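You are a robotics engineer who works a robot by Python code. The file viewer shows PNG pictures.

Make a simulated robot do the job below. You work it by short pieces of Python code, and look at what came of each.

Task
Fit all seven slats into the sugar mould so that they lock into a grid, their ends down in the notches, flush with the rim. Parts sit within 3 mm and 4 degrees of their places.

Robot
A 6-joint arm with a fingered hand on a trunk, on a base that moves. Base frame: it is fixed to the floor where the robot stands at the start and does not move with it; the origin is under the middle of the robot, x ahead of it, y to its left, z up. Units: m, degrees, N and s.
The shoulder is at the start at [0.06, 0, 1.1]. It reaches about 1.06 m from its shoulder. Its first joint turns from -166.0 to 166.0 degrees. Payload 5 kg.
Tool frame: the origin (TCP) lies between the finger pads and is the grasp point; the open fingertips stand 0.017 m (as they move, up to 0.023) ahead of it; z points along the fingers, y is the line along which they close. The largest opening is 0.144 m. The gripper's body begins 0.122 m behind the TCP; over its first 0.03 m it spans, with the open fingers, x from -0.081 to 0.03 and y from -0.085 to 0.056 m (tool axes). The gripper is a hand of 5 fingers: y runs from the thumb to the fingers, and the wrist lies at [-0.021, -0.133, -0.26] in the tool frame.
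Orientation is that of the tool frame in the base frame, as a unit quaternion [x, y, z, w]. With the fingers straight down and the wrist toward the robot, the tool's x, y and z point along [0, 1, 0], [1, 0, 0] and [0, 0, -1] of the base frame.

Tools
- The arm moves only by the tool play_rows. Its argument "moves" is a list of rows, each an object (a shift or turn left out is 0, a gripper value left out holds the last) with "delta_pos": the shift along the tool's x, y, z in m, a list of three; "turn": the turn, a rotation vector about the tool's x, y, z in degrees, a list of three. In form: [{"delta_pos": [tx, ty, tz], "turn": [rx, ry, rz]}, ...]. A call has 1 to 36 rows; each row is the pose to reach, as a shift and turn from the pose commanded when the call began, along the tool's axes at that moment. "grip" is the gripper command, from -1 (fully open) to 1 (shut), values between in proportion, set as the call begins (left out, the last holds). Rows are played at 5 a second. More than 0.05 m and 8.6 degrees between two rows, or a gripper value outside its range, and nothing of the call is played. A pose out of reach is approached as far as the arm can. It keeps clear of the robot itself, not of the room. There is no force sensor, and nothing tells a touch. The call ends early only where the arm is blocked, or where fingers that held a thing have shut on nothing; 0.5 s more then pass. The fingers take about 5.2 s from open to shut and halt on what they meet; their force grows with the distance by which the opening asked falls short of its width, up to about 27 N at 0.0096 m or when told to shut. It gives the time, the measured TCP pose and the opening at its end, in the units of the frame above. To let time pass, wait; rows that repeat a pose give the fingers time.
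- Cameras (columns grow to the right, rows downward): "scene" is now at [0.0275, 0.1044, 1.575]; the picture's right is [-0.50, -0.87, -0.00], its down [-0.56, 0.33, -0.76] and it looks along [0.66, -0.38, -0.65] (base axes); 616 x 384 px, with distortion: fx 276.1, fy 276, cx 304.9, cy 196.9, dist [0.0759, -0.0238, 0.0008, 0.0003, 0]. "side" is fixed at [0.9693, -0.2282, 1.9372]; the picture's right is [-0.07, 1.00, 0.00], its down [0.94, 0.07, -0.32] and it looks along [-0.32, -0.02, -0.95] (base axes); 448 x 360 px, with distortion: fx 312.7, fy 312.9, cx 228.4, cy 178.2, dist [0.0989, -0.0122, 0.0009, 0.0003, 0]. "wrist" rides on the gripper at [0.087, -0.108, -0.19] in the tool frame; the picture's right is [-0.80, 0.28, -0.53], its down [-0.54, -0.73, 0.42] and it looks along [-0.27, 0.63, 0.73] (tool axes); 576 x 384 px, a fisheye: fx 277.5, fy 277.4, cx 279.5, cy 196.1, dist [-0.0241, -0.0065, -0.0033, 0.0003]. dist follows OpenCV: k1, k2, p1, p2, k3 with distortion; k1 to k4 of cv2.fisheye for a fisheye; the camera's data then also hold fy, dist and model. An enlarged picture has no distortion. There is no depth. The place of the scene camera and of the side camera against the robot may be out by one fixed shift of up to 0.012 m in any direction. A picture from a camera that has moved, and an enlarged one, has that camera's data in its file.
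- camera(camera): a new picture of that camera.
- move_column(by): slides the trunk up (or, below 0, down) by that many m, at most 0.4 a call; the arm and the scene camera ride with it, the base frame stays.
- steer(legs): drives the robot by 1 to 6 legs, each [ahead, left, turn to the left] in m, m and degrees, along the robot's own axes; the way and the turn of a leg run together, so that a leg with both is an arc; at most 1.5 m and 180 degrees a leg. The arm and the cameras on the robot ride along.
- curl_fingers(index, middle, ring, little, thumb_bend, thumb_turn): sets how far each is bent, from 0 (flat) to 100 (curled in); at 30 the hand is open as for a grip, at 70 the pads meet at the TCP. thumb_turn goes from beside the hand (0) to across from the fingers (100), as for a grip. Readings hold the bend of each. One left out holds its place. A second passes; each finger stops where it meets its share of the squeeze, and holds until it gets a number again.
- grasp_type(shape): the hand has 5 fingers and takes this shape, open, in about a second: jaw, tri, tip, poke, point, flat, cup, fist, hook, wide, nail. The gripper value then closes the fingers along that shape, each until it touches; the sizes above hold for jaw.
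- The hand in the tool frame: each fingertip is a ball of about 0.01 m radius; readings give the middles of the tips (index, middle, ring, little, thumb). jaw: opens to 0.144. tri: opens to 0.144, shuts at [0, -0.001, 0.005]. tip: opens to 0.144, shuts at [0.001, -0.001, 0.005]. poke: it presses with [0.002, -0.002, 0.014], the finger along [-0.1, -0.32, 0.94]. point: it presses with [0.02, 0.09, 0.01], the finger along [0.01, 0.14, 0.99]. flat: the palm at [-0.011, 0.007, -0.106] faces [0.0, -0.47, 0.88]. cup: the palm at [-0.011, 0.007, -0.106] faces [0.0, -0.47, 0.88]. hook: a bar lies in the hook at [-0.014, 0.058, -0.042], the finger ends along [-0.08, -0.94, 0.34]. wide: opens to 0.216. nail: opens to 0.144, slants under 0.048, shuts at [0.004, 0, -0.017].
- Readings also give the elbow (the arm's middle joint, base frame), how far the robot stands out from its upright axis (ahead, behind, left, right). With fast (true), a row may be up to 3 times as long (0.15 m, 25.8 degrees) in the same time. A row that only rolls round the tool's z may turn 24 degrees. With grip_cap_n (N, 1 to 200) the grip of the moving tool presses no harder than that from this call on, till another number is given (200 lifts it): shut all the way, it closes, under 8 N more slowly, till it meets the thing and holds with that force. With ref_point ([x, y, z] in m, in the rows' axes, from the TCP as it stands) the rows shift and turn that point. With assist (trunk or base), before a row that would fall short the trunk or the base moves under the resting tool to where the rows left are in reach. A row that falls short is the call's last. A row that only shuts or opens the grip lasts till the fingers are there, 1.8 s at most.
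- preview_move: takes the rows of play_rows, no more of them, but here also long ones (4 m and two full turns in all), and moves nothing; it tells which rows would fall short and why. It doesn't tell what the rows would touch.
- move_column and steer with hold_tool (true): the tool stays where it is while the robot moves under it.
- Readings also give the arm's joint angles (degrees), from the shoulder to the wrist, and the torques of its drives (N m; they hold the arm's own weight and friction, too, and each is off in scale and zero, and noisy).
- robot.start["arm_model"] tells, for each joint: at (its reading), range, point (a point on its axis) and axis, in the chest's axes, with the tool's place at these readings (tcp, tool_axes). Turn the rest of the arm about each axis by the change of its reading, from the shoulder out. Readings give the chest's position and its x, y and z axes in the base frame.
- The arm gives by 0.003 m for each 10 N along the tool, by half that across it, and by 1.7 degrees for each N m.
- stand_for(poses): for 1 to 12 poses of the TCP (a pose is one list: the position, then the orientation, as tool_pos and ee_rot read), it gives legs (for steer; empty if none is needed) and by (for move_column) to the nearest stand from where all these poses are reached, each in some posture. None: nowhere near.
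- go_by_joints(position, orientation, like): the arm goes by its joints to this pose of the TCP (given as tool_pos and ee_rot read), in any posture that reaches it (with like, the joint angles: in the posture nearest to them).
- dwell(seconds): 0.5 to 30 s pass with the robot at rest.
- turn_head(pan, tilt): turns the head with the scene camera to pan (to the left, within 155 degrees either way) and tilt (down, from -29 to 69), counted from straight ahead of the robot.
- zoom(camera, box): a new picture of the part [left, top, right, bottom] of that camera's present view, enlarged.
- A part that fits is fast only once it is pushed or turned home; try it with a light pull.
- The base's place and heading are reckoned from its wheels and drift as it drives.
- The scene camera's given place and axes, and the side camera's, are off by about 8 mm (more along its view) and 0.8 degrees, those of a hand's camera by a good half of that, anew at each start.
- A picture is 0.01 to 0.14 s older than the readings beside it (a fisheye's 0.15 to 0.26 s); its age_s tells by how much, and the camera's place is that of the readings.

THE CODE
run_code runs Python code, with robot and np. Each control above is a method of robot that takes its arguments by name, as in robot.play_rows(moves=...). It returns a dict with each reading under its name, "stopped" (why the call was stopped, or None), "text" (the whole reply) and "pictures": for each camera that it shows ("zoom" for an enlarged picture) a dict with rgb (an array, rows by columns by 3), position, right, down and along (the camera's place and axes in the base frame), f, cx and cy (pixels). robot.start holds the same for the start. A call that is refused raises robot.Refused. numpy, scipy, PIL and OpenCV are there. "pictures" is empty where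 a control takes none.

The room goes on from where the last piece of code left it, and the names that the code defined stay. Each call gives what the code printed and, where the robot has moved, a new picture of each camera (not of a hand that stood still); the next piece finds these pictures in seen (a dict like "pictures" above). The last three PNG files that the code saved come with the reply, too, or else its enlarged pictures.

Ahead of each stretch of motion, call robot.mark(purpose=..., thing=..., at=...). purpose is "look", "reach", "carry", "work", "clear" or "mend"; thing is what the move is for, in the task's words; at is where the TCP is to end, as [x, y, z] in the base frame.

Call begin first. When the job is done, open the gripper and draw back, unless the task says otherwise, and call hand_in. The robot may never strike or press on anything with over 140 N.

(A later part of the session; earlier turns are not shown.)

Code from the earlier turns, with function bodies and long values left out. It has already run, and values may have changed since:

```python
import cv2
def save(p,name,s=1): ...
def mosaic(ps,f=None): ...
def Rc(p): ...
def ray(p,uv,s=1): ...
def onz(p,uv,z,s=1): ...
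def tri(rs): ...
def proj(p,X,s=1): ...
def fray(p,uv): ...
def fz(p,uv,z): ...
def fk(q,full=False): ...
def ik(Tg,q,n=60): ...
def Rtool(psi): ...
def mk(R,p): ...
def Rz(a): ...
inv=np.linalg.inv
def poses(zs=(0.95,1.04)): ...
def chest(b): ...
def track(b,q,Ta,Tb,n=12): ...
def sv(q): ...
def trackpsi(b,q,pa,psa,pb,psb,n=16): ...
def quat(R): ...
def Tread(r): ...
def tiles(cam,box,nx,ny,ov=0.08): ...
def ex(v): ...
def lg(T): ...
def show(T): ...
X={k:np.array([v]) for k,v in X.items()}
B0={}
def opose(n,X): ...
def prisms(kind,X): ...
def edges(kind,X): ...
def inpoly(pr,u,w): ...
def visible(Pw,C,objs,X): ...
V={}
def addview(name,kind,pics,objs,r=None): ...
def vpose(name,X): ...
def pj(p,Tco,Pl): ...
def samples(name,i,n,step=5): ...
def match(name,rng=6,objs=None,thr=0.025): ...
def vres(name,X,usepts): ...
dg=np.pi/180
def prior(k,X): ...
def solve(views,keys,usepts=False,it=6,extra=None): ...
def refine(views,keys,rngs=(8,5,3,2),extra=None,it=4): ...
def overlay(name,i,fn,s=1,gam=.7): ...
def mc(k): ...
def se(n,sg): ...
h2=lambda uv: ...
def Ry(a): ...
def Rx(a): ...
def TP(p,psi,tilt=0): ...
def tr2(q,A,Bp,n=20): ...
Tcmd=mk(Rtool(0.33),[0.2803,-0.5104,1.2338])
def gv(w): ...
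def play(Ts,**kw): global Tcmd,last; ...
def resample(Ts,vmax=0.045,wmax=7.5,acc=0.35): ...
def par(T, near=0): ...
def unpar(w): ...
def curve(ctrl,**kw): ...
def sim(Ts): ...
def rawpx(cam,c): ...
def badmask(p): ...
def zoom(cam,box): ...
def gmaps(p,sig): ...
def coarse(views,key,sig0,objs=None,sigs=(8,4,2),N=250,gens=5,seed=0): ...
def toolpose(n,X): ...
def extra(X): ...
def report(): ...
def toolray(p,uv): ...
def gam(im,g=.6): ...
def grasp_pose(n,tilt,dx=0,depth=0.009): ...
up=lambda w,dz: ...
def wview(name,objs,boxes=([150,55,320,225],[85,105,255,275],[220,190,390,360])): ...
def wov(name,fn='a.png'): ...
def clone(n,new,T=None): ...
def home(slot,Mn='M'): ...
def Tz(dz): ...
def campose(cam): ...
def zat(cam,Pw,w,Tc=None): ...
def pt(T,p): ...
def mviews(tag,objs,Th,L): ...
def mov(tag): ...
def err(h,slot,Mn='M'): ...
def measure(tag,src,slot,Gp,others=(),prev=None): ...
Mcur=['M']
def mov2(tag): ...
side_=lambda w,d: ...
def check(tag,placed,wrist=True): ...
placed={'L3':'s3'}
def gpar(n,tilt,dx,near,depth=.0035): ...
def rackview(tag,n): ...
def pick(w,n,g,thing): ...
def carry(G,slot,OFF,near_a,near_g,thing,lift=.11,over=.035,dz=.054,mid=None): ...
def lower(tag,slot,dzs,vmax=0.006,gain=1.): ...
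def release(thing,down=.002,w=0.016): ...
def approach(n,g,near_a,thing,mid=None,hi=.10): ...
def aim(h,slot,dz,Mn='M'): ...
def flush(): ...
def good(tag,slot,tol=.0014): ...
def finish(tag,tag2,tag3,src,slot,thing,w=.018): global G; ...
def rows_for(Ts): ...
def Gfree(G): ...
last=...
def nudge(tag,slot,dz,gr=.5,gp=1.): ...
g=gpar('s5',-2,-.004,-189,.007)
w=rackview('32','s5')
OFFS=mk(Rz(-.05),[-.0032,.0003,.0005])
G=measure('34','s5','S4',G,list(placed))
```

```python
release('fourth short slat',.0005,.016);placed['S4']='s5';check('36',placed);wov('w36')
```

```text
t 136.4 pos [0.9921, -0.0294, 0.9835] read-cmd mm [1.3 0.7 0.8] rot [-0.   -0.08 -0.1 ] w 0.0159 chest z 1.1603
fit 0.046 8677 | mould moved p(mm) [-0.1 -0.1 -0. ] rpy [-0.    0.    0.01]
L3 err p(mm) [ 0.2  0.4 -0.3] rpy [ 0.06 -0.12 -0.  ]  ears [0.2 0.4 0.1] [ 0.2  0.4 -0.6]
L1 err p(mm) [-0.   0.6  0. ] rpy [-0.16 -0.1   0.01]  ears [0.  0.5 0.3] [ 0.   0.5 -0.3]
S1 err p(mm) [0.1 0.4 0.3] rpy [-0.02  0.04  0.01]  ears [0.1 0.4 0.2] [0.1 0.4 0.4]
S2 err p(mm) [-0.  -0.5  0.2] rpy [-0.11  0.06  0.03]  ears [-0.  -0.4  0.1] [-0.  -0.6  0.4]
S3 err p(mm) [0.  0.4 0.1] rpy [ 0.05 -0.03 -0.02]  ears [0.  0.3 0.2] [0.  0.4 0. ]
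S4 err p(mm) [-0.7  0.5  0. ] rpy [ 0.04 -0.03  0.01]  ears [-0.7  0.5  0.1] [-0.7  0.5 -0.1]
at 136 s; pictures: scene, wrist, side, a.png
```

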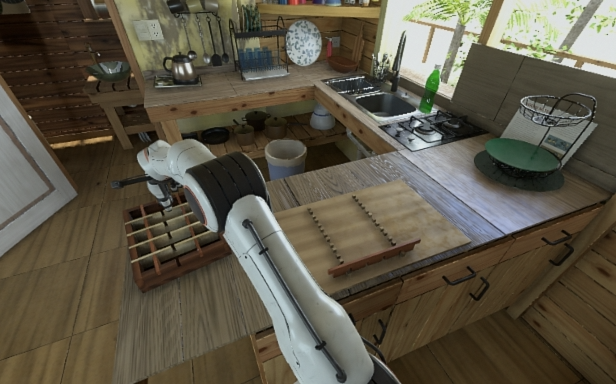

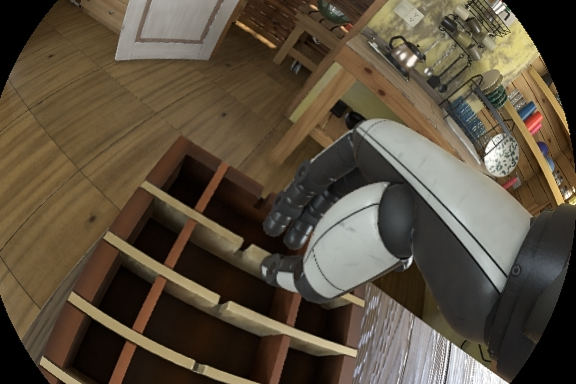

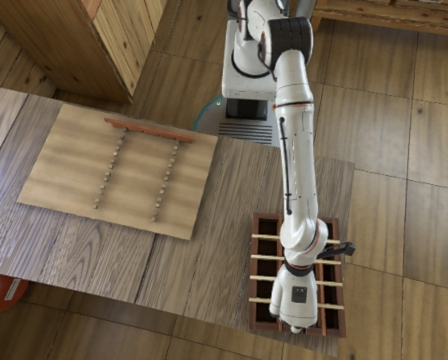

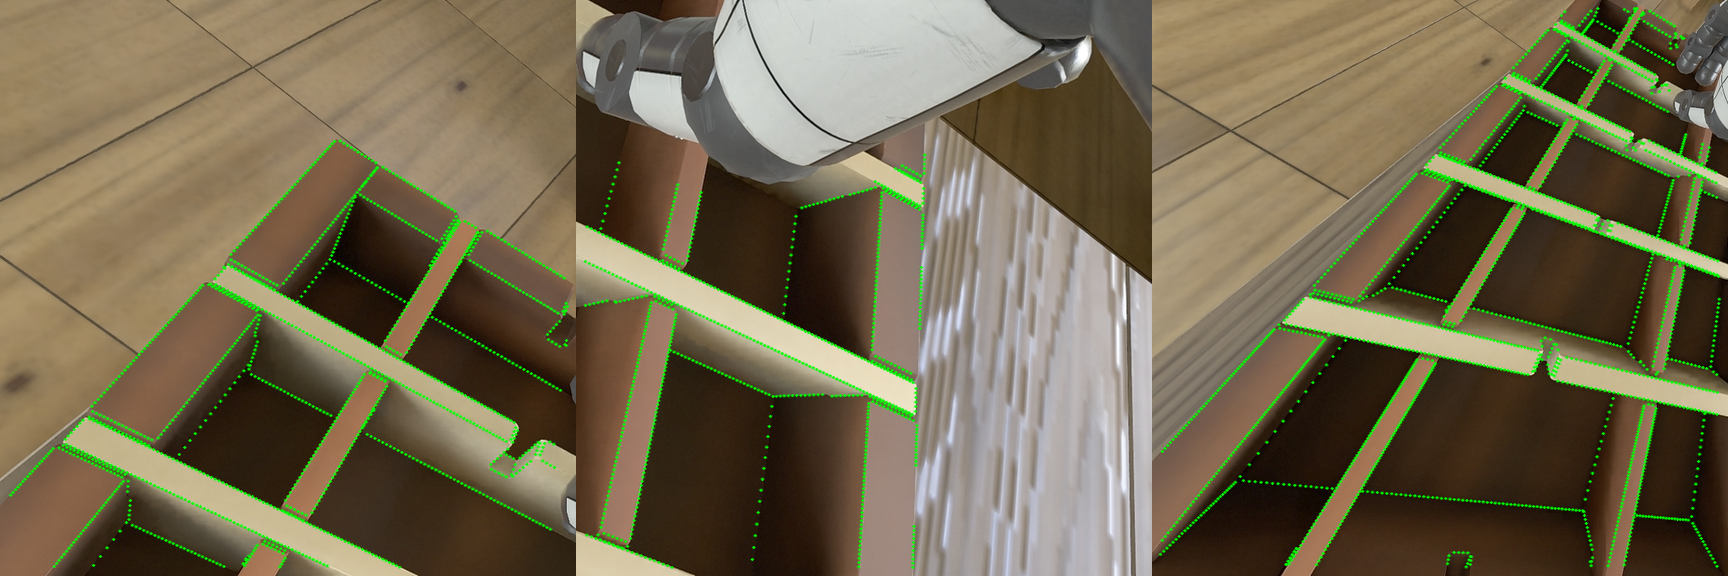

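```python
g=gpar('s1',8,0.0,0,.0055);a=par(Tcmd,0)
for hi in(.10,.13):
    sim(curve([a,up(a,.05),up(g,hi),up(g,.034)],vmax=0.04,wmax=8,acc=0.3))
mid=[np.r_[.74,-.36,1.07,-4,2,-3.5]]
T1=curve([a,up(a,.05)]+mid+[up(g,.1),up(g,.034)],vmax=0.04,wmax=8,acc=0.3);sim(T1)
e=par(home('L2')@inv(opose('s1',X))@unpar(g),90)
sim(T1+curve([up(g,.034),g],vmax=.01)+curve([g,up(g,.02),up(g,.11),up(e,.09),up(e,.054),e],vmax=.035,acc=.25))
```

```text
rows 22 err 0.0 minsv 0.029 maxdq 12.2 q [  64.    1.    0.  138.   64.   34. -129.]
rows 23 err 0.0 minsv 0.033 maxdq 10.5 q [  64.    1.    0.  138.   64.   34. -129.]
rows 23 err 0.0 minsv 0.043 maxdq 9.4 q [  64.    1.    0.  138.   64.   34. -129.]
rows 57 err 0.0 minsv 0.043 maxdq 12.3 q [  -2.   57.    0.   54.   23.   79. -131.]
at 136 s; pictures: none, as the robot has not moved
```

```python
th='last long slat with slots down'
approach('s1',g,0,th,mid=mid)
w=rackview('37','s1');wov(w,'b.png');assert np.abs((inv(Tcmd)@toolpose(w,X))[:3,3]).max()<.004
G=pick(w,'s1',side_(g,.0003),th)
assert -0.011<G[2,3]<-0.002 and last['grip_width']>0.0015
OFFL=mk(Rz(.18),[-.0007,-.004,0])
carry(Gfree(G),'L2',OFFL,0,90,th)
G=measure('38','s1','L2',Gfree(G),list(placed));mov2('38')
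```

```text
rows 23 err 0.0 minsv 0.043 maxdq 9.4 q [  64.    1.    0.  138.   64.   34. -129.]
t 142.0 pos [0.4693, -0.5306, 0.9797] read-cmd mm [1.7 0.3 1.3] rot [ 0.14 -0.09 -0.29] w 0.0159 chest z 1.1604
fit 0.033 444 slat in tool p(mm) [ 4.1 -1.3 29.4] rpy [-176.52    7.96   -0.29] 
tool-cmd p(mm) [-0.2  0.3 -1.2] rpy [0.06 0.04 0.28]
t 143.5 pos [0.4699, -0.5328, 0.9455] read-cmd mm [ 2.1 -1.9  0.3] rot [0.26 0.05 0.07] w 0.0159 chest z 1.1604
t 144.5 pos [0.4706, -0.5309, 0.9433] read-cmd mm [2.8 0.  0.1] rot [0.26 0.05 0.07] w 0.0021 chest z 1.1604
[[0.0131, 0.0105, 0.0066], [-0.0121, 0.011, 0.0051], [-0.0357, -0.0104, -0.0809], [-0.0519, -0.0126, -0.0911], [0.0003, -0.0138, 0.0041]]
fit 0.01 482 in hand p(mm) [-1.9 -0.4 -5.9] rpy [-176.55    7.82    0.14] moved p(mm) [-0.3  0.2 -1. ] rpy [-0.01  0.05  0.05]
rows 26 err 0.0 minsv 0.06 maxdq 9.2 q [  -2.   54.    0.   52.   19.   84. -129.]
t 150.9 pos [0.9004, -0.0056, 1.0064] read-cmd mm [ 0.5 -0.1  2. ] rot [ 0.21  0.26 -0.  ] w 0.0022 chest z 1.1592
fit 0.04 8252 | mould moved p(mm) [-0.  -0.1 -0. ] rpy [-0.    0.    0.02]
in hand p(mm) [-2.4  1.3 -6.8] rpy [-175.25    9.39   -0.82]
tool-cmd p(mm) [ 0.1 -4.2 -0.6] rpy [-0.12  0.06  0.43]
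err p(mm) [ 0.5 -0.1 54.7] rpy [ 1.02 -1.68  0.84]  ears [ 0.9  2.6 59.5] [ 1.1 -2.1 50. ]
at 151 s; pictures: scene, wrist, side, b.png, a.png
```

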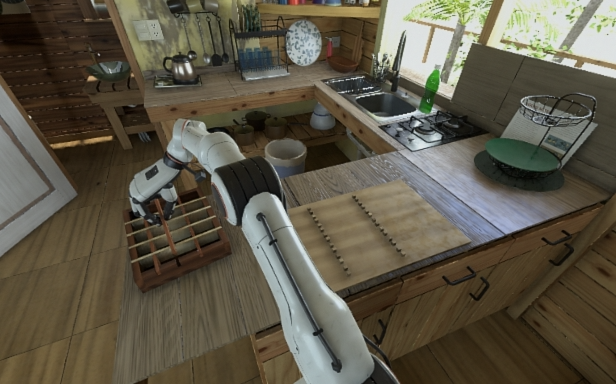

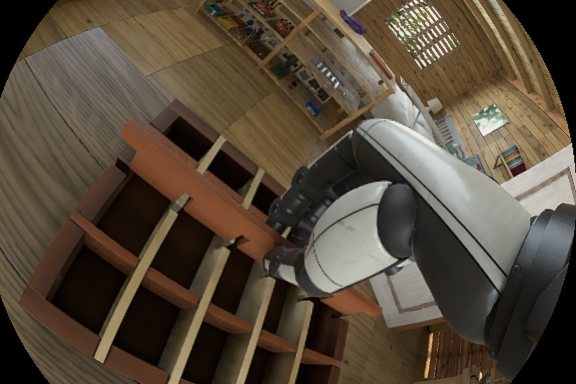

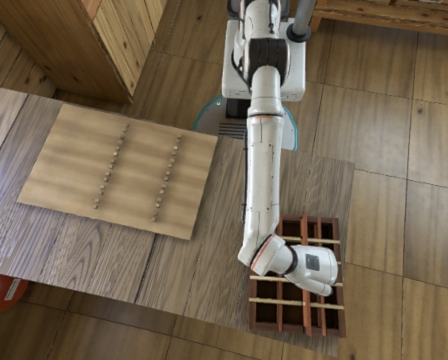

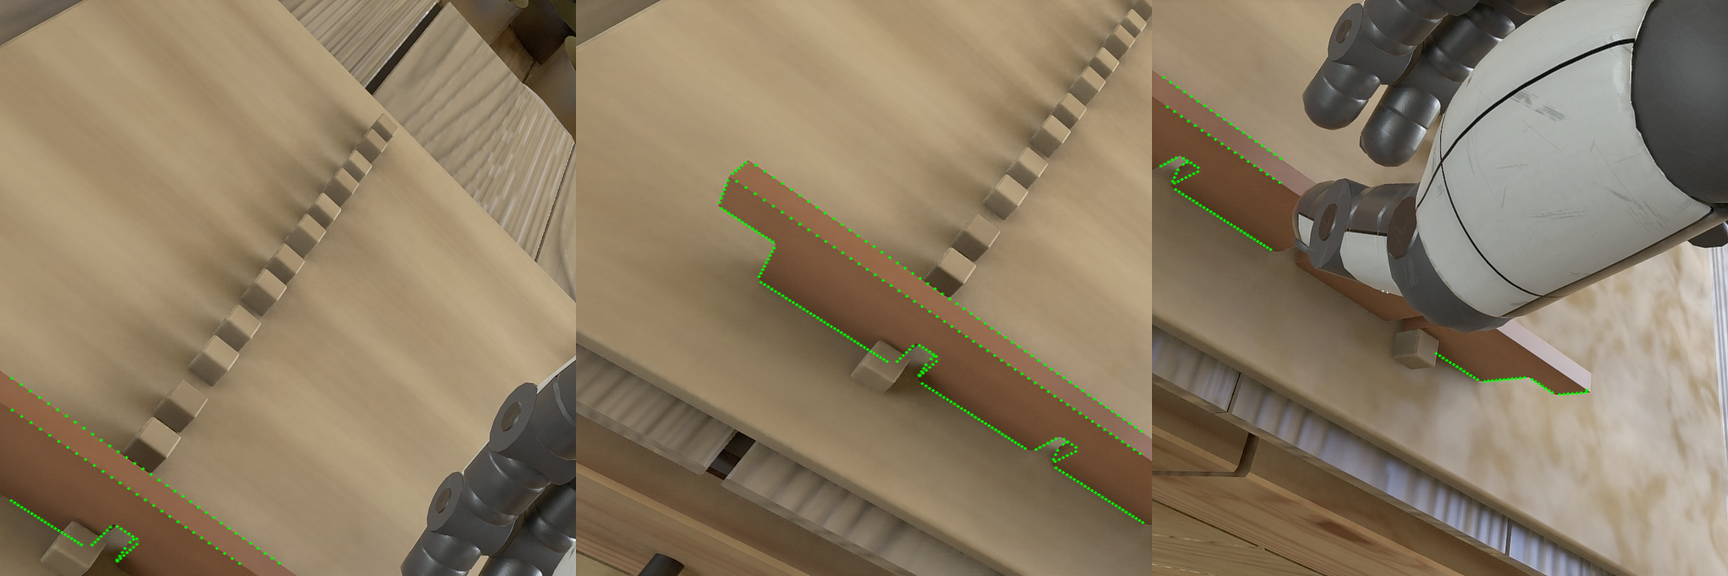

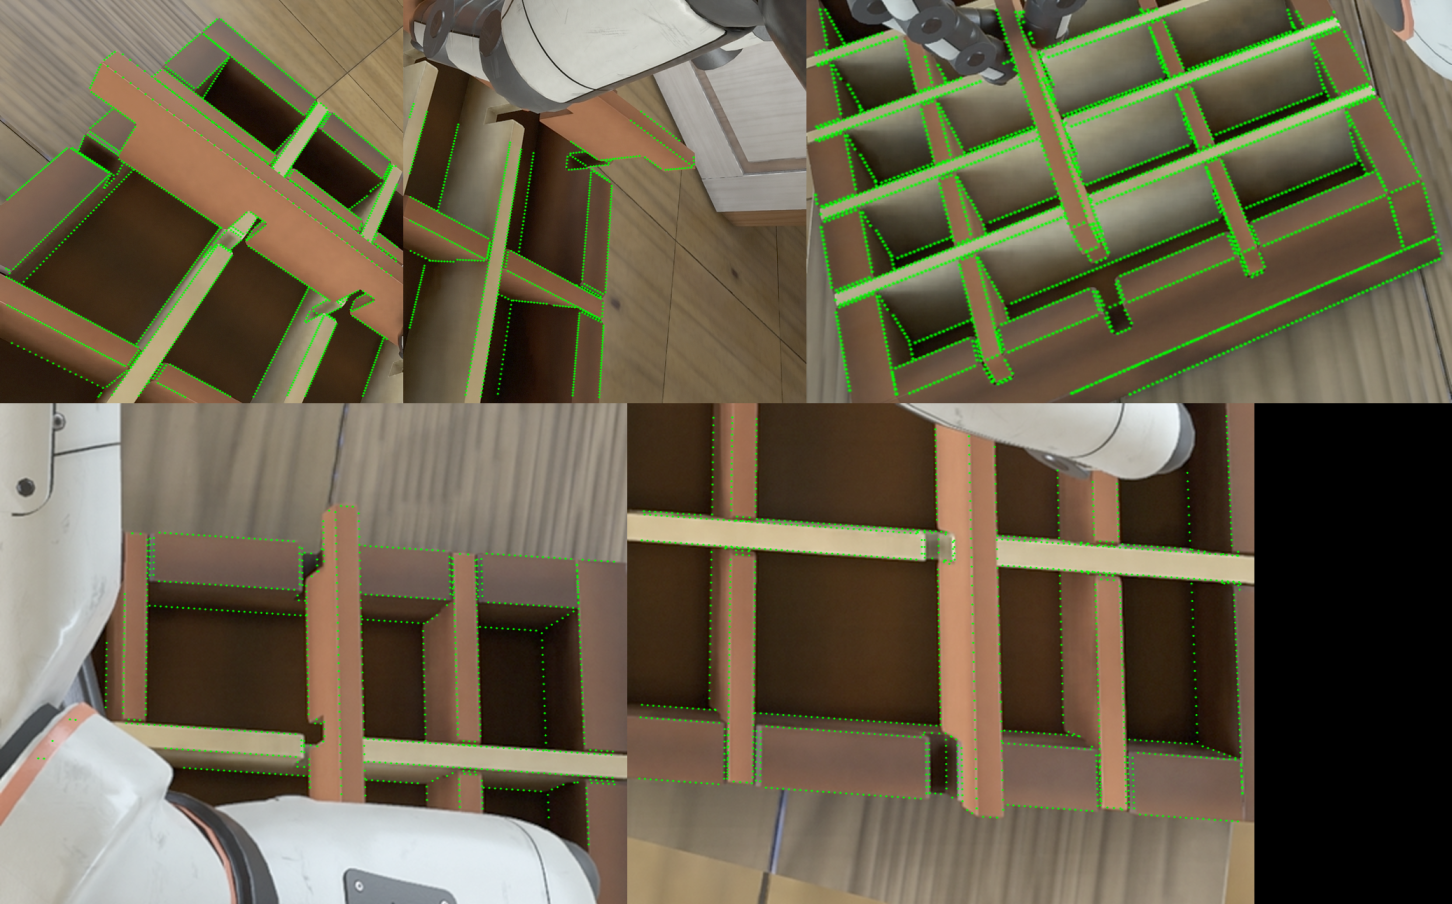

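```python
lower('38','L2',[.052,.046,.030],gain=.85)
G=measure('39','s1','L2',G,list(placed));save(V['sc39']['pics'][1],'a.png');print(good('39','L2'))
```

```text
rows 8 err 0.0 minsv 0.067 maxdq 1.6 q [  -2.   54.    0.   56.   24.   79. -131.]
t 152.7 pos [0.9022, -0.0069, 0.9798] read-cmd mm [ 1.7 -1.5  0.1] rot [ 0.09  0.22 -0.31] w 0.0022 chest z 1.1592
[-0.86, -56.16, 0.31, -18.34, 3.03, 0.84, 0.12] [[0.0131, 0.0105, 0.0066], [-0.0119, 0.0108, 0.0059]] [0.0002, -0.0134, 0.0041]
fit 0.043 8106 | mould moved p(mm) [-0.  -0.1 -0. ] rpy [-0.  0.  0.]
in hand p(mm) [-2.3  1.  -7.2] rpy [-175.3     9.15   -0.67]
tool-cmd p(mm) [-0.1 -5.3 -0.9] rpy [0.04 0.1  0.25]
err p(mm) [-0.   1.4 30.7] rpy [ 0.27 -0.05  0.13]  ears [ 0.   1.9 30.8] [ 0.   1.1 30.5]
False
at 153 s; pictures: scene, wrist, side, a.png
```

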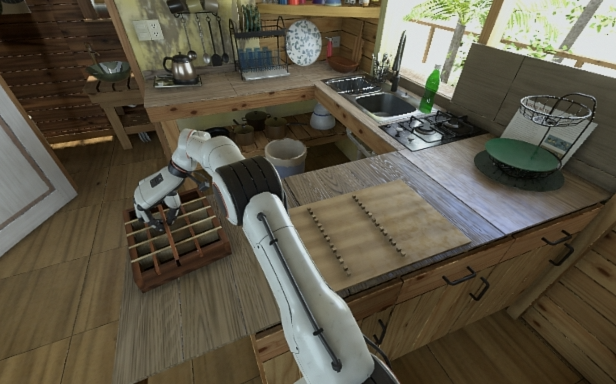

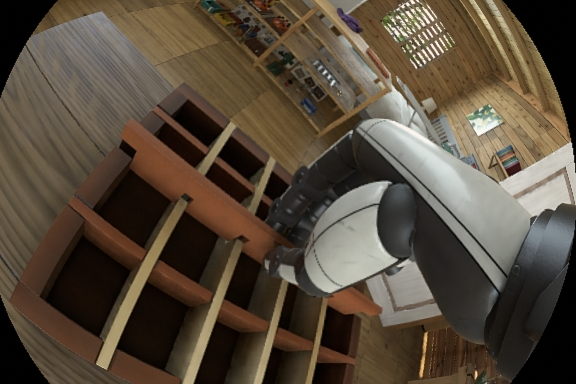

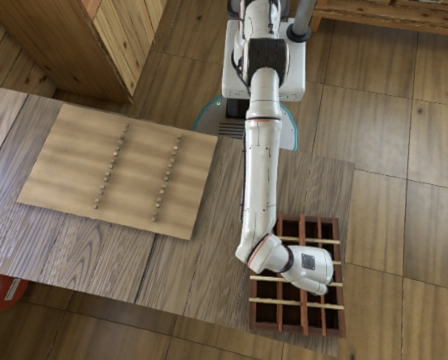

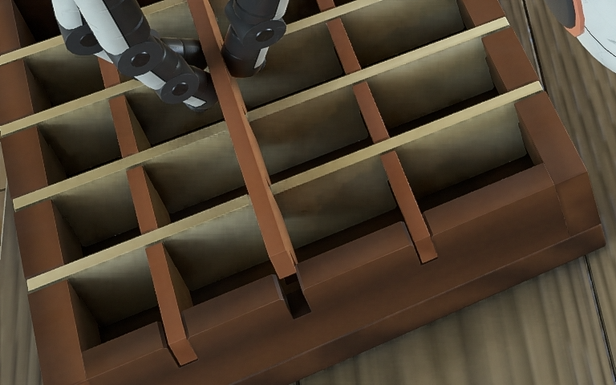

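```python
nudge('39','L2',.0245,gr=.5,gp=.85)
G=measure('40','s1','L2',G,list(placed));save(V['sc40']['pics'][1],'a.png');print(good('40','L2',.0012))
if good('40','L2',.0012):
    lower('40','L2',[.021,.004],gain=.6,vmax=.005)
    G=measure('41','s1','L2',G,list(placed));save(V['sc41']['pics'][1],'a.png',2)
```

```text
t 153.8 pos [0.9025, -0.004, 0.9731] read-cmd mm [ 2.   0.2 -0.5] rot [-0.04  0.24 -0.24] w 0.0021 chest z 1.1592
[-0.74, -56.79, 0.73, -18.33, 3.23, 0.28, 0.03]
fit 0.04 8130 | mould moved p(mm) [-0.  -0.1 -0. ] rpy [-0.    0.    0.01]
in hand p(mm) [-2.2  1.4 -6.7] rpy [-175.03    9.13   -0.52]
tool-cmd p(mm) [-0.8 -5.  -0.4] rpy [0.17 0.06 0.17]
err p(mm) [-0.7 -0.5 23.7] rpy [ 0.52  0.03 -0.04]  ears [-0.7 -0.5 23.7] [-0.7 -0.3 23.8]
True
rows 7 err 0.0 minsv 0.073 maxdq 0.3 q [  -2.   56.    0.   57.   26.   76. -132.]
t 155.8 pos [0.9017, -0.0058, 0.9544] read-cmd mm [ 1.6 -1.3  0.5] rot [ 0.09 -0.12 -0.13] w 0.0018 chest z 1.1592
[-1.6, -56.88, 0.45, -18.08, 3.14, 0.81, 0.26] [[0.0125, 0.0096, 0.0058], [-0.0126, 0.0106, 0.0064]] [0.0002, -0.0134, 0.0041]
fit 0.06 7785 | mould moved p(mm) [-0.5 -0.1 -0. ] rpy [-0.    0.   -0.04]
in hand p(mm) [-2.7  1.3 -6.3] rpy [-175.07    9.7    -0.47]
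tool-cmd p(mm) [-0.1 -4.8  0.1] rpy [ 0.05 -0.18  0.17]
err p(mm) [-0.7 -0.5  3.1] rpy [ 0.05 -0.32  0.03]  ears [-0.6 -0.4  4. ] [-0.6 -0.6  2.2]
at 156 s; pictures: scene, wrist, side, a.png
```

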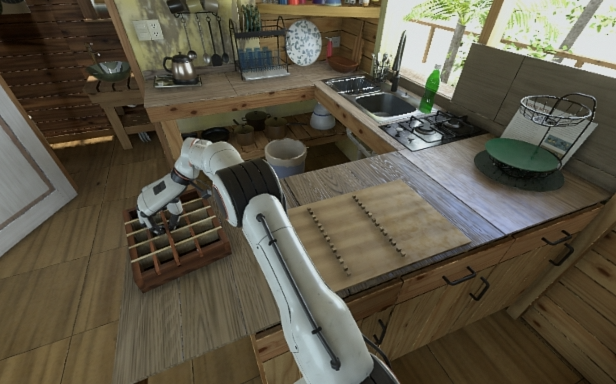

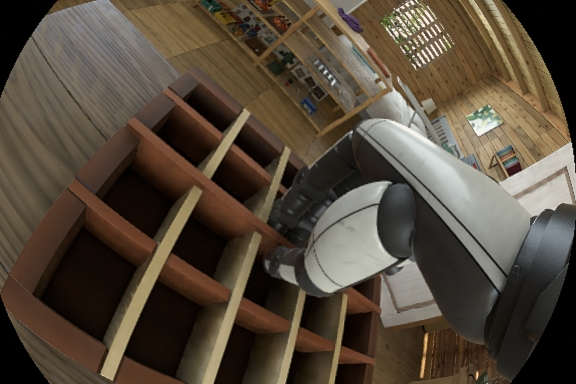

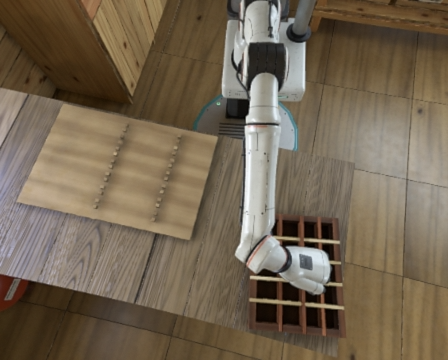

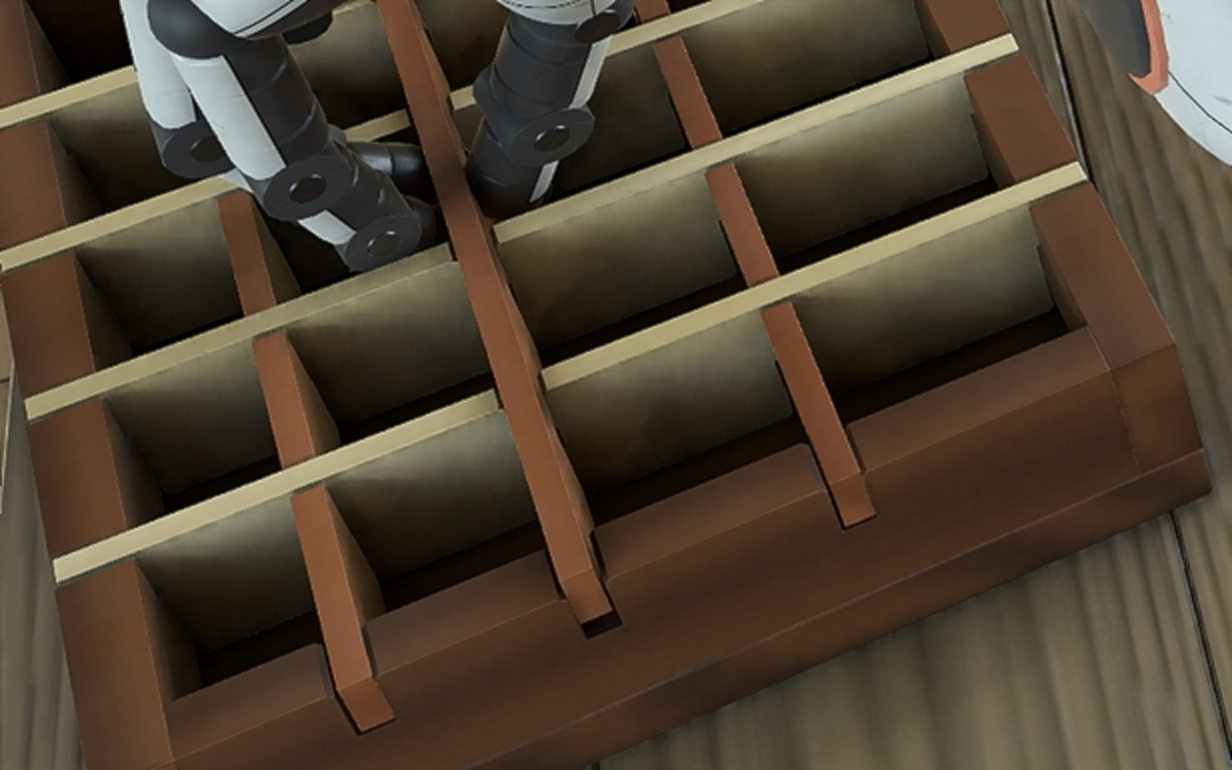

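```python
release(th,.002,.015);placed['L2']='s1';check('42',placed);wov('w42')
```

```text
t 157.5 pos [0.9022, -0.0053, 0.9882] read-cmd mm [ 2.1 -0.8  2.3] rot [ 0.09 -0.24 -0.13] w 0.0139 chest z 1.1592
fit 0.038 9764 | mould moved p(mm) [-0.1 -0.1 -0. ] rpy [-0.    0.    0.01]
L3 err p(mm) [0.3 0.5 0.1] rpy [-0.19 -0.07  0.02]  ears [0.3 0.6 0.2] [ 0.3  0.4 -0.1]
L1 err p(mm) [0.2 0.6 0.4] rpy [-0.04  0.05  0.01]  ears [0.1 0.6 0.2] [0.1 0.5 0.5]
S1 err p(mm) [ 0.  -0.2  0.4] rpy [-0.08  0.06 -0.01]  ears [-0.  -0.3  0.2] [-0.  -0.2  0.5]
S2 err p(mm) [-0.  -0.2  0.5] rpy [-0.16  0.14 -0.02]  ears [-0.1 -0.3  0.1] [-0.1 -0.2  0.8]
S3 err p(mm) [-0.2 -0.3 -0. ] rpy [ 3.74  0.08 -0.04]  ears [-0.2  0.7 -0.1] [-0.2  0.8  0.2]
S4 err p(mm) [ 0.  -0.2  0.2] rpy [-1.21  0.    0.03]  ears [ 0.  -0.5  0.2] [ 0.  -0.7  0.2]
L2 err p(mm) [-0.5 -0.4  0.2] rpy [-0.2   0.04 -0.02]  ears [-0.5 -0.5  0.1] [-0.5 -0.4  0.3]
at 157 s; pictures: scene, wrist, side, a.png
```

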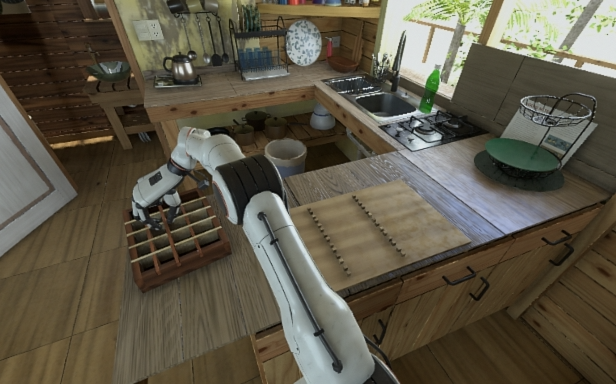

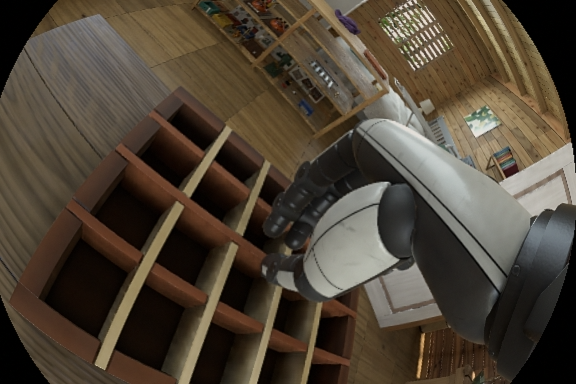

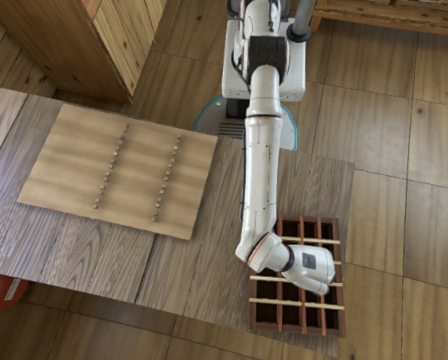

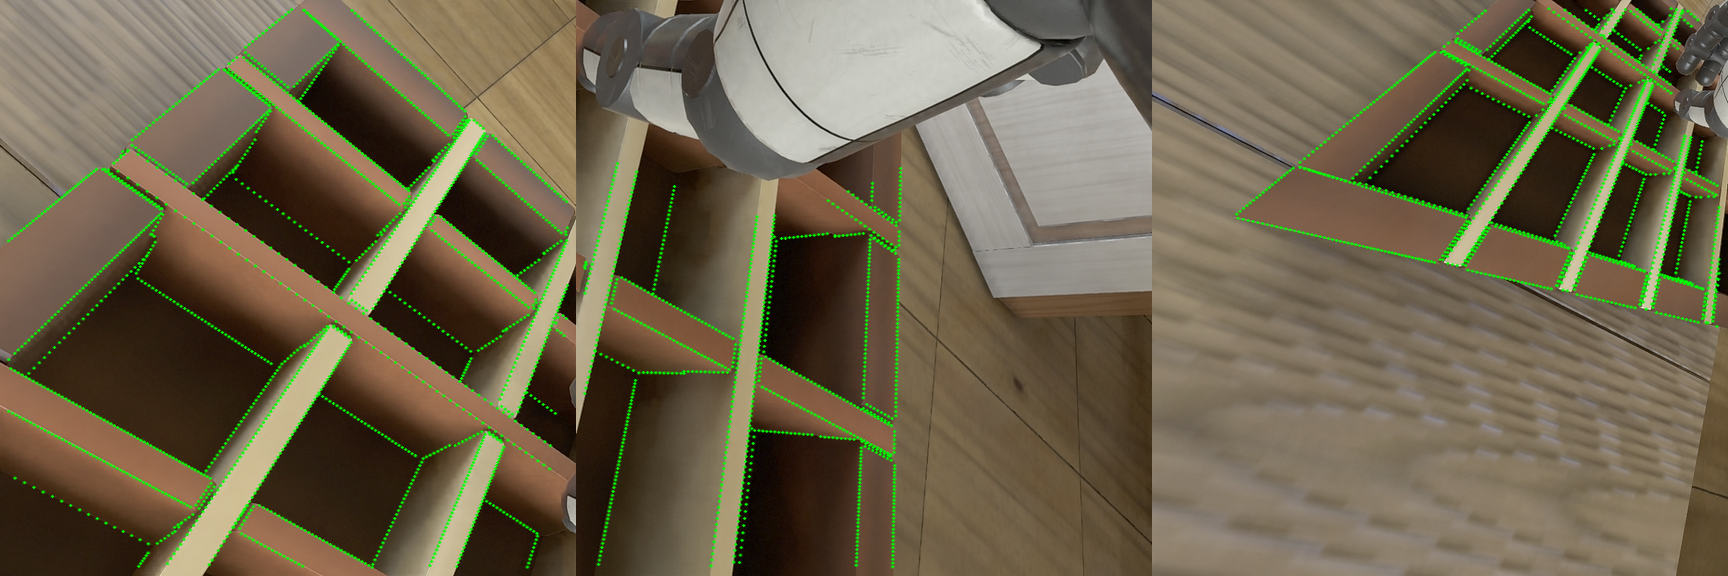

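```python
a=par(Tcmd,90);e=np.r_[.70,-.33,1.13,60,6,-3.5]
Ts=curve([a,up(a,.11),e],vmax=0.022,acc=.3)
if sim(Ts):
    robot.mark(purpose='clear',thing='sugar mould',at=e[:3].tolist());play(Ts,grip=-1)
REL={};check('43',placed,wrist=False)
save(mosaic(V['sd43']['pics'],f=2400),'a.png');save(mosaic(V['sc43']['pics'],f=2600),'b.png')
```

```text
rows 23 err 0.0 minsv 0.072 maxdq 3.3 q [  32.   14.    0.   97.   20.   83. -133.]
t 163.3 pos [0.7011, -0.3306, 1.1292] read-cmd mm [ 1.1 -0.6 -0.8] rot [-0.01 -0.06 -0.01] w 0.1368 chest z 1.16
fit 0.035 8431 | mould moved p(mm) [-0.1 -0.1 -0. ] rpy [-0.    0.    0.01]
L3 err p(mm) [0.1 0.5 0.1] rpy [-0.19  0.07 -0.02]  ears [ 0.   0.4 -0.1] [0.  0.5 0.3]
L1 err p(mm) [ 0.   0.5 -0.3] rpy [-0.04 -0.12  0.02]  ears [0.1 0.6 0. ] [ 0.1  0.4 -0.7]
S1 err p(mm) [ 0.  -0.3  0.3] rpy [-0.09  0.03 -0.  ]  ears [ 0.  -0.4  0.2] [ 0.  -0.4  0.4]
S2 err p(mm) [ 0.1 -0.5  0.3] rpy [-0.05  0.03  0.06]  ears [ 0.  -0.4  0.2] [ 0.  -0.7  0.4]
S3 err p(mm) [-0.  -0.4 -0. ] rpy [ 3.06  0.01 -0.05]  ears [-0.   0.4 -0. ] [-0.   0.6 -0. ]
S4 err p(mm) [ 0.  -0.3  0.4] rpy [-1.29  0.01  0.02]  ears [ 0.  -0.6  0.3] [ 0.  -0.7  0.4]
L2 err p(mm) [-0.7 -0.4  0.2] rpy [-0.15  0.1  -0.03]  ears [-0.7 -0.5 -0.1] [-0.7 -0.4  0.5]
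at 165 s; pictures: scene, wrist, side, a.png, b.png
```

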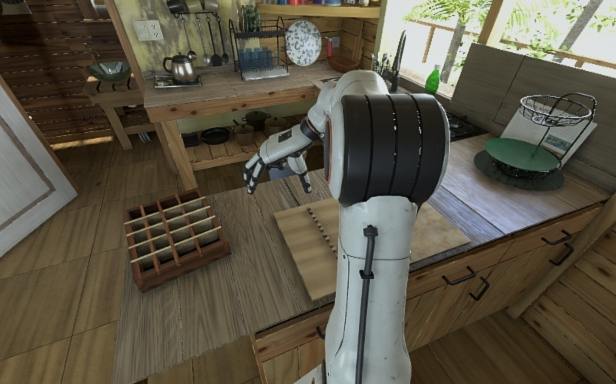

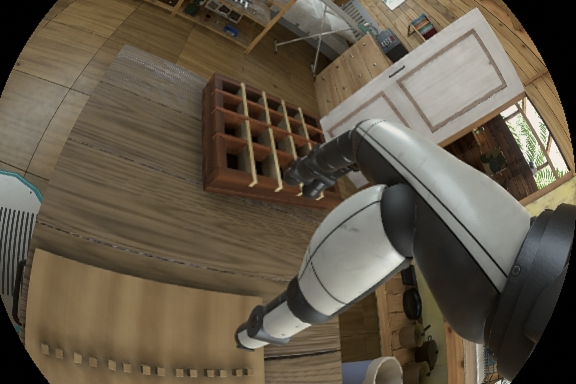

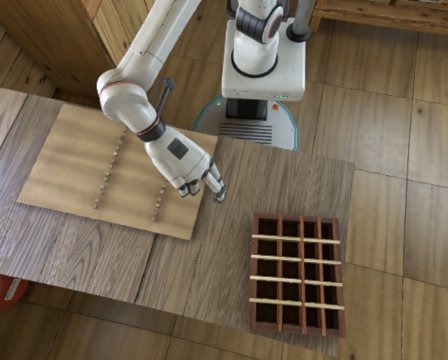

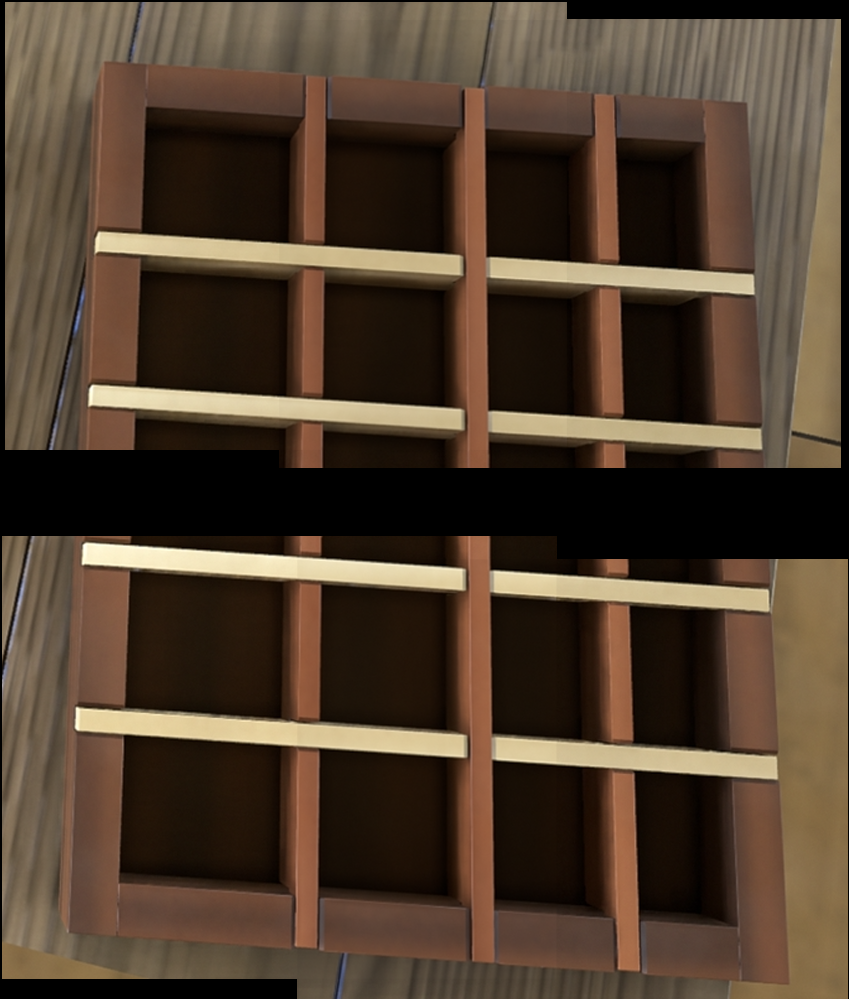

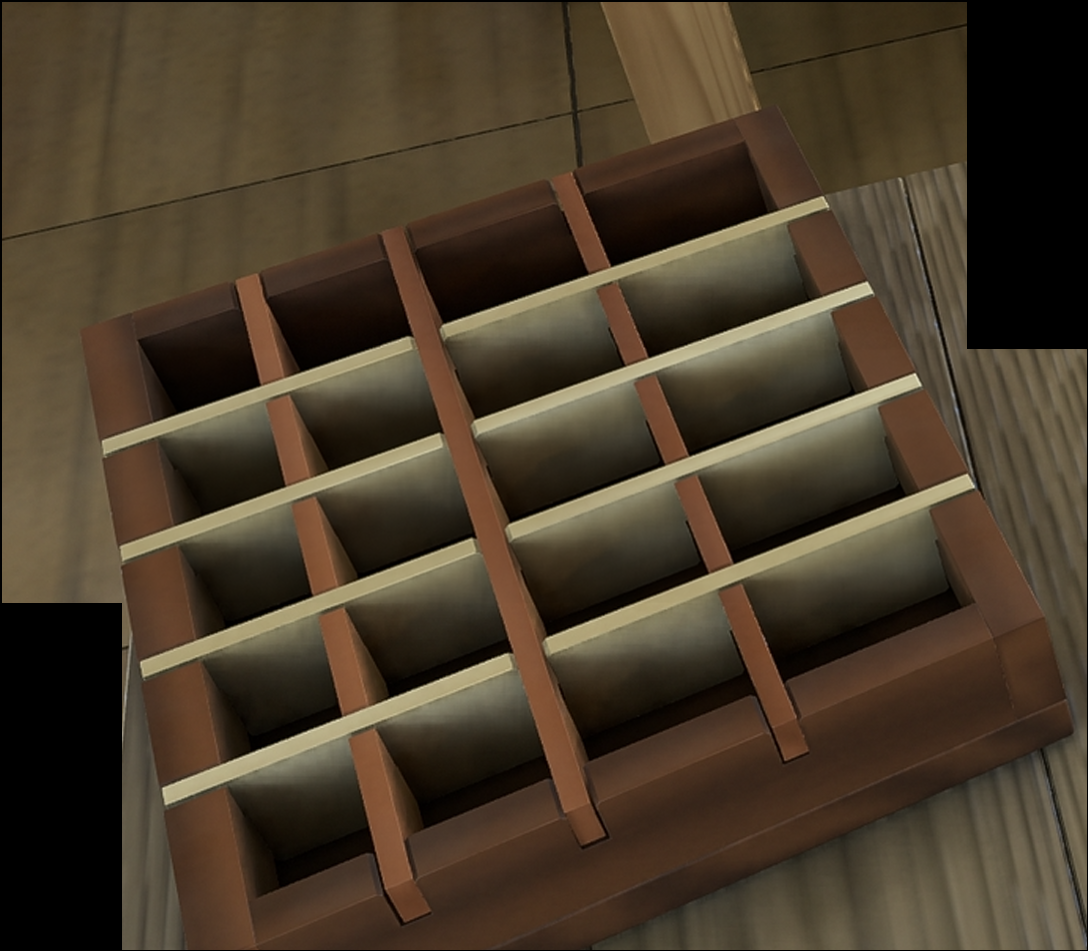

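```python
objs=[Mcur[0]]+list(placed)
wview('w44',objs,([215,115,305,205],[225,70,325,170],[195,65,285,155]))
for s_ in placed: B0[s_]=home(s_,Mcur[0]);X[s_][:]=0
coarse(['w44'],'v_w44',[.002]*3+[.15*dg]*3,sigs=(8,4,2),N=160)
sd,c,n=refine(['w44','sc43'],list(placed)+['v_w44','v_sc43'],rngs=(7,5,3,2))
for s_ in placed: print(s_,end=' ');err(s_,s_,Mcur[0])
save(np.hstack([cv2.resize(gam(V['w44']['pics'][0]['rgb']),(864,864),interpolation=cv2.INTER_CUBIC),overlay('w44',0,None,1.5)]),'a.png')
```

```text
L3 err p(mm) [0.1 0.7 0.2] rpy [-0.64  0.06 -0.05]  ears [0.1 0.4 0. ] [0.1 0.6 0.4]
L1 err p(mm) [-0.   0.6  0.1] rpy [-0.18  0.03  0.  ]  ears [-0.1  0.6  0.1] [-0.1  0.5  0.2]
S1 err p(mm) [-0.7  0.   0.5] rpy [-0.25  0.02  0.  ]  ears [-0.7 -0.   0.5] [-0.7 -0.1  0.6]
S2 err p(mm) [-0.1 -0.7  0. ] rpy [-0.16 -0.    0.11]  ears [-0.1 -0.5  0. ] [-0.1 -1.   0. ]
S3 err p(mm) [ 0.  -1.5 -1. ] rpy [ 3.39  0.46 -0.5 ]  ears [-0.1 -1.7 -2. ] [-0.1  0.6  0.1]
S4 err p(mm) [ 0.  -0.5  0. ] rpy [-1.52 -0.02  0.06]  ears [ 0.  -0.8  0.1] [ 0.  -1.1 -0. ]
L2 err p(mm) [-0.7 -0.4  0.2] rpy [ 0.06  0.09 -0.03]  ears [-0.7 -0.5 -0.1] [-0.7 -0.3  0.4]
at 167 s; pictures: a.png
```

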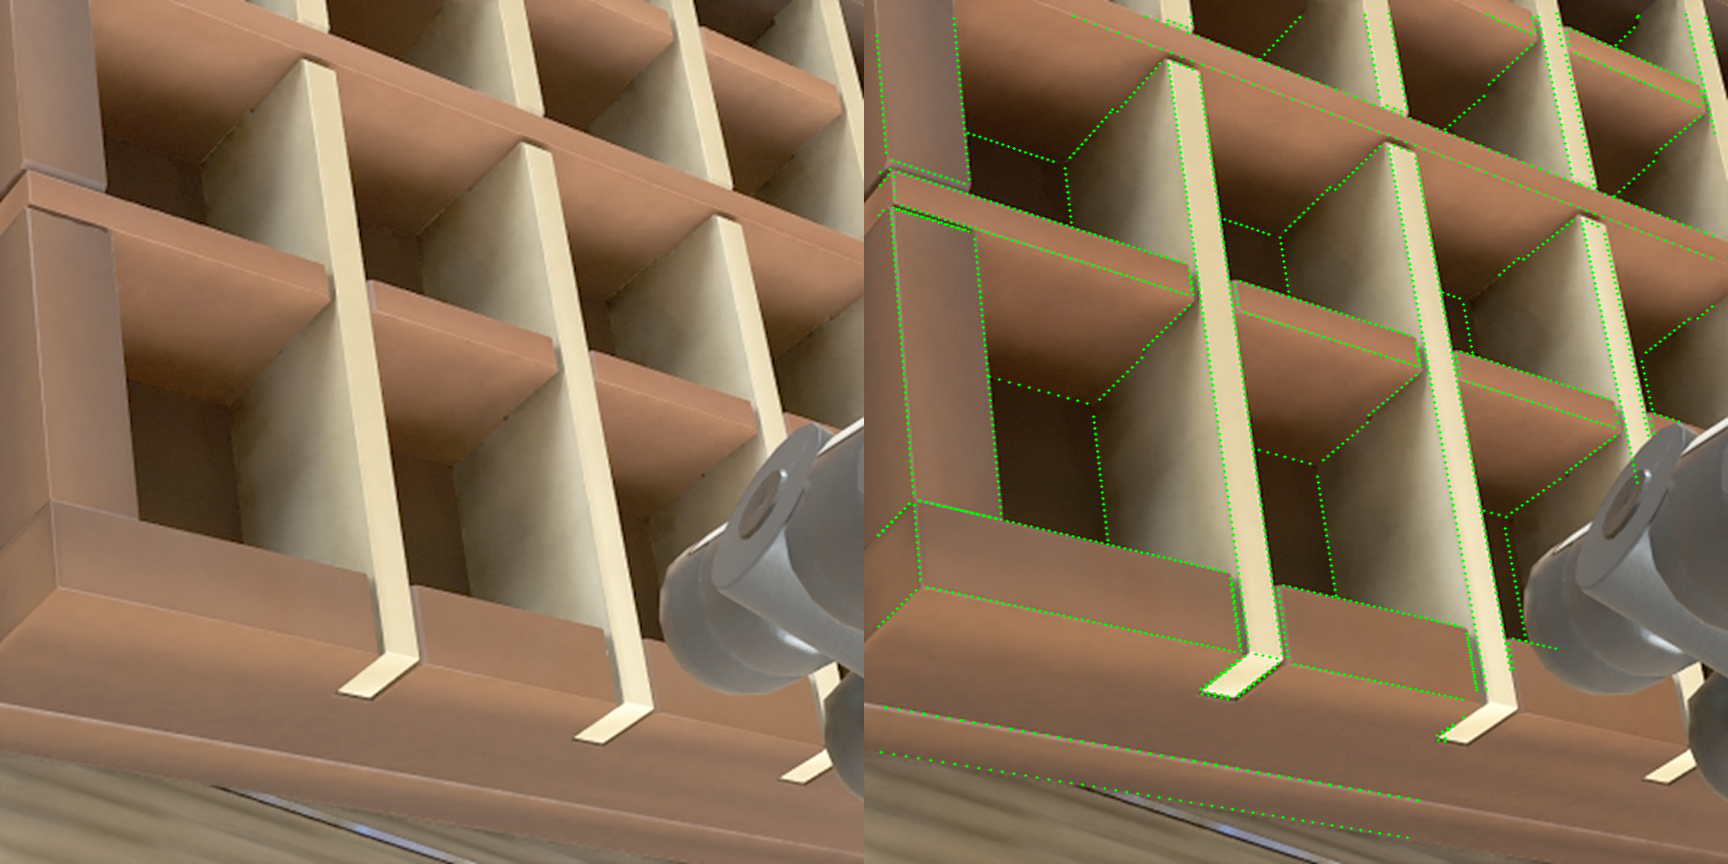

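```python
Tw=vpose('w44',X);pics=[zat('wrist',pt(home(s_,Mcur[0]),[x_,0,-.012]),50,Tw) for s_,x_ in(('S3',-.13),('S4',-.13),('S3',-.02),('S4',.03))]
for p in pics:p['cam']='none'
addview('w45','wrist',pics,objs,last);X['v_w45']=X['v_w44'].copy()
for s_ in('S3','S4'): B0[s_]=home(s_,Mcur[0])@mk(np.eye(3),[0,-.0003,0]);X[s_][:]=0
im=np.hstack([overlay('w45',i,None) for i in range(3)])
sd,c,n=refine(['w45'],['S3','S4','v_w45'],rngs=(7,5,3))
for s_ in('S3','S4'): print(s_,np.degrees(sd[s_][3:]),end=' ');err(s_,s_,Mcur[0])
save(im,'a.png');print(robot.camera(camera='side')['text'])
```

```text
S3 [0.2586 0.1867 0.1972] err p(mm) [-1.9  1.4  1.8] rpy [-0.3   0.21 -0.2 ]  ears [-2.   0.9  1.4] [-2.   1.8  2.3]
S4 [0.3938 0.1858 0.2367] err p(mm) [-3.8  3.8  3.4] rpy [ 1.96  0.74 -0.85]  ears [-4.   2.4  1.8] [-4.   6.3  5.1]
taken
at 171 s; pictures: a.png
```

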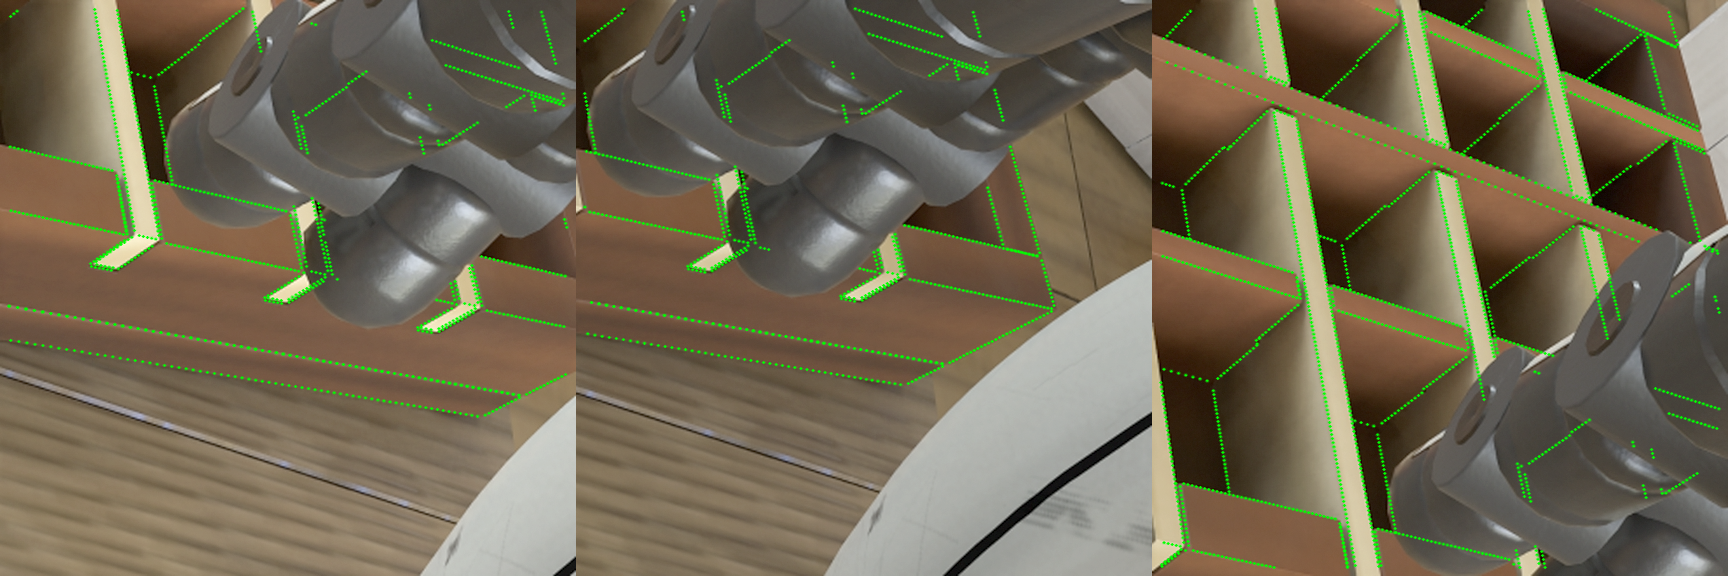

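Request:
hand_in()

```text
Handed in.
```

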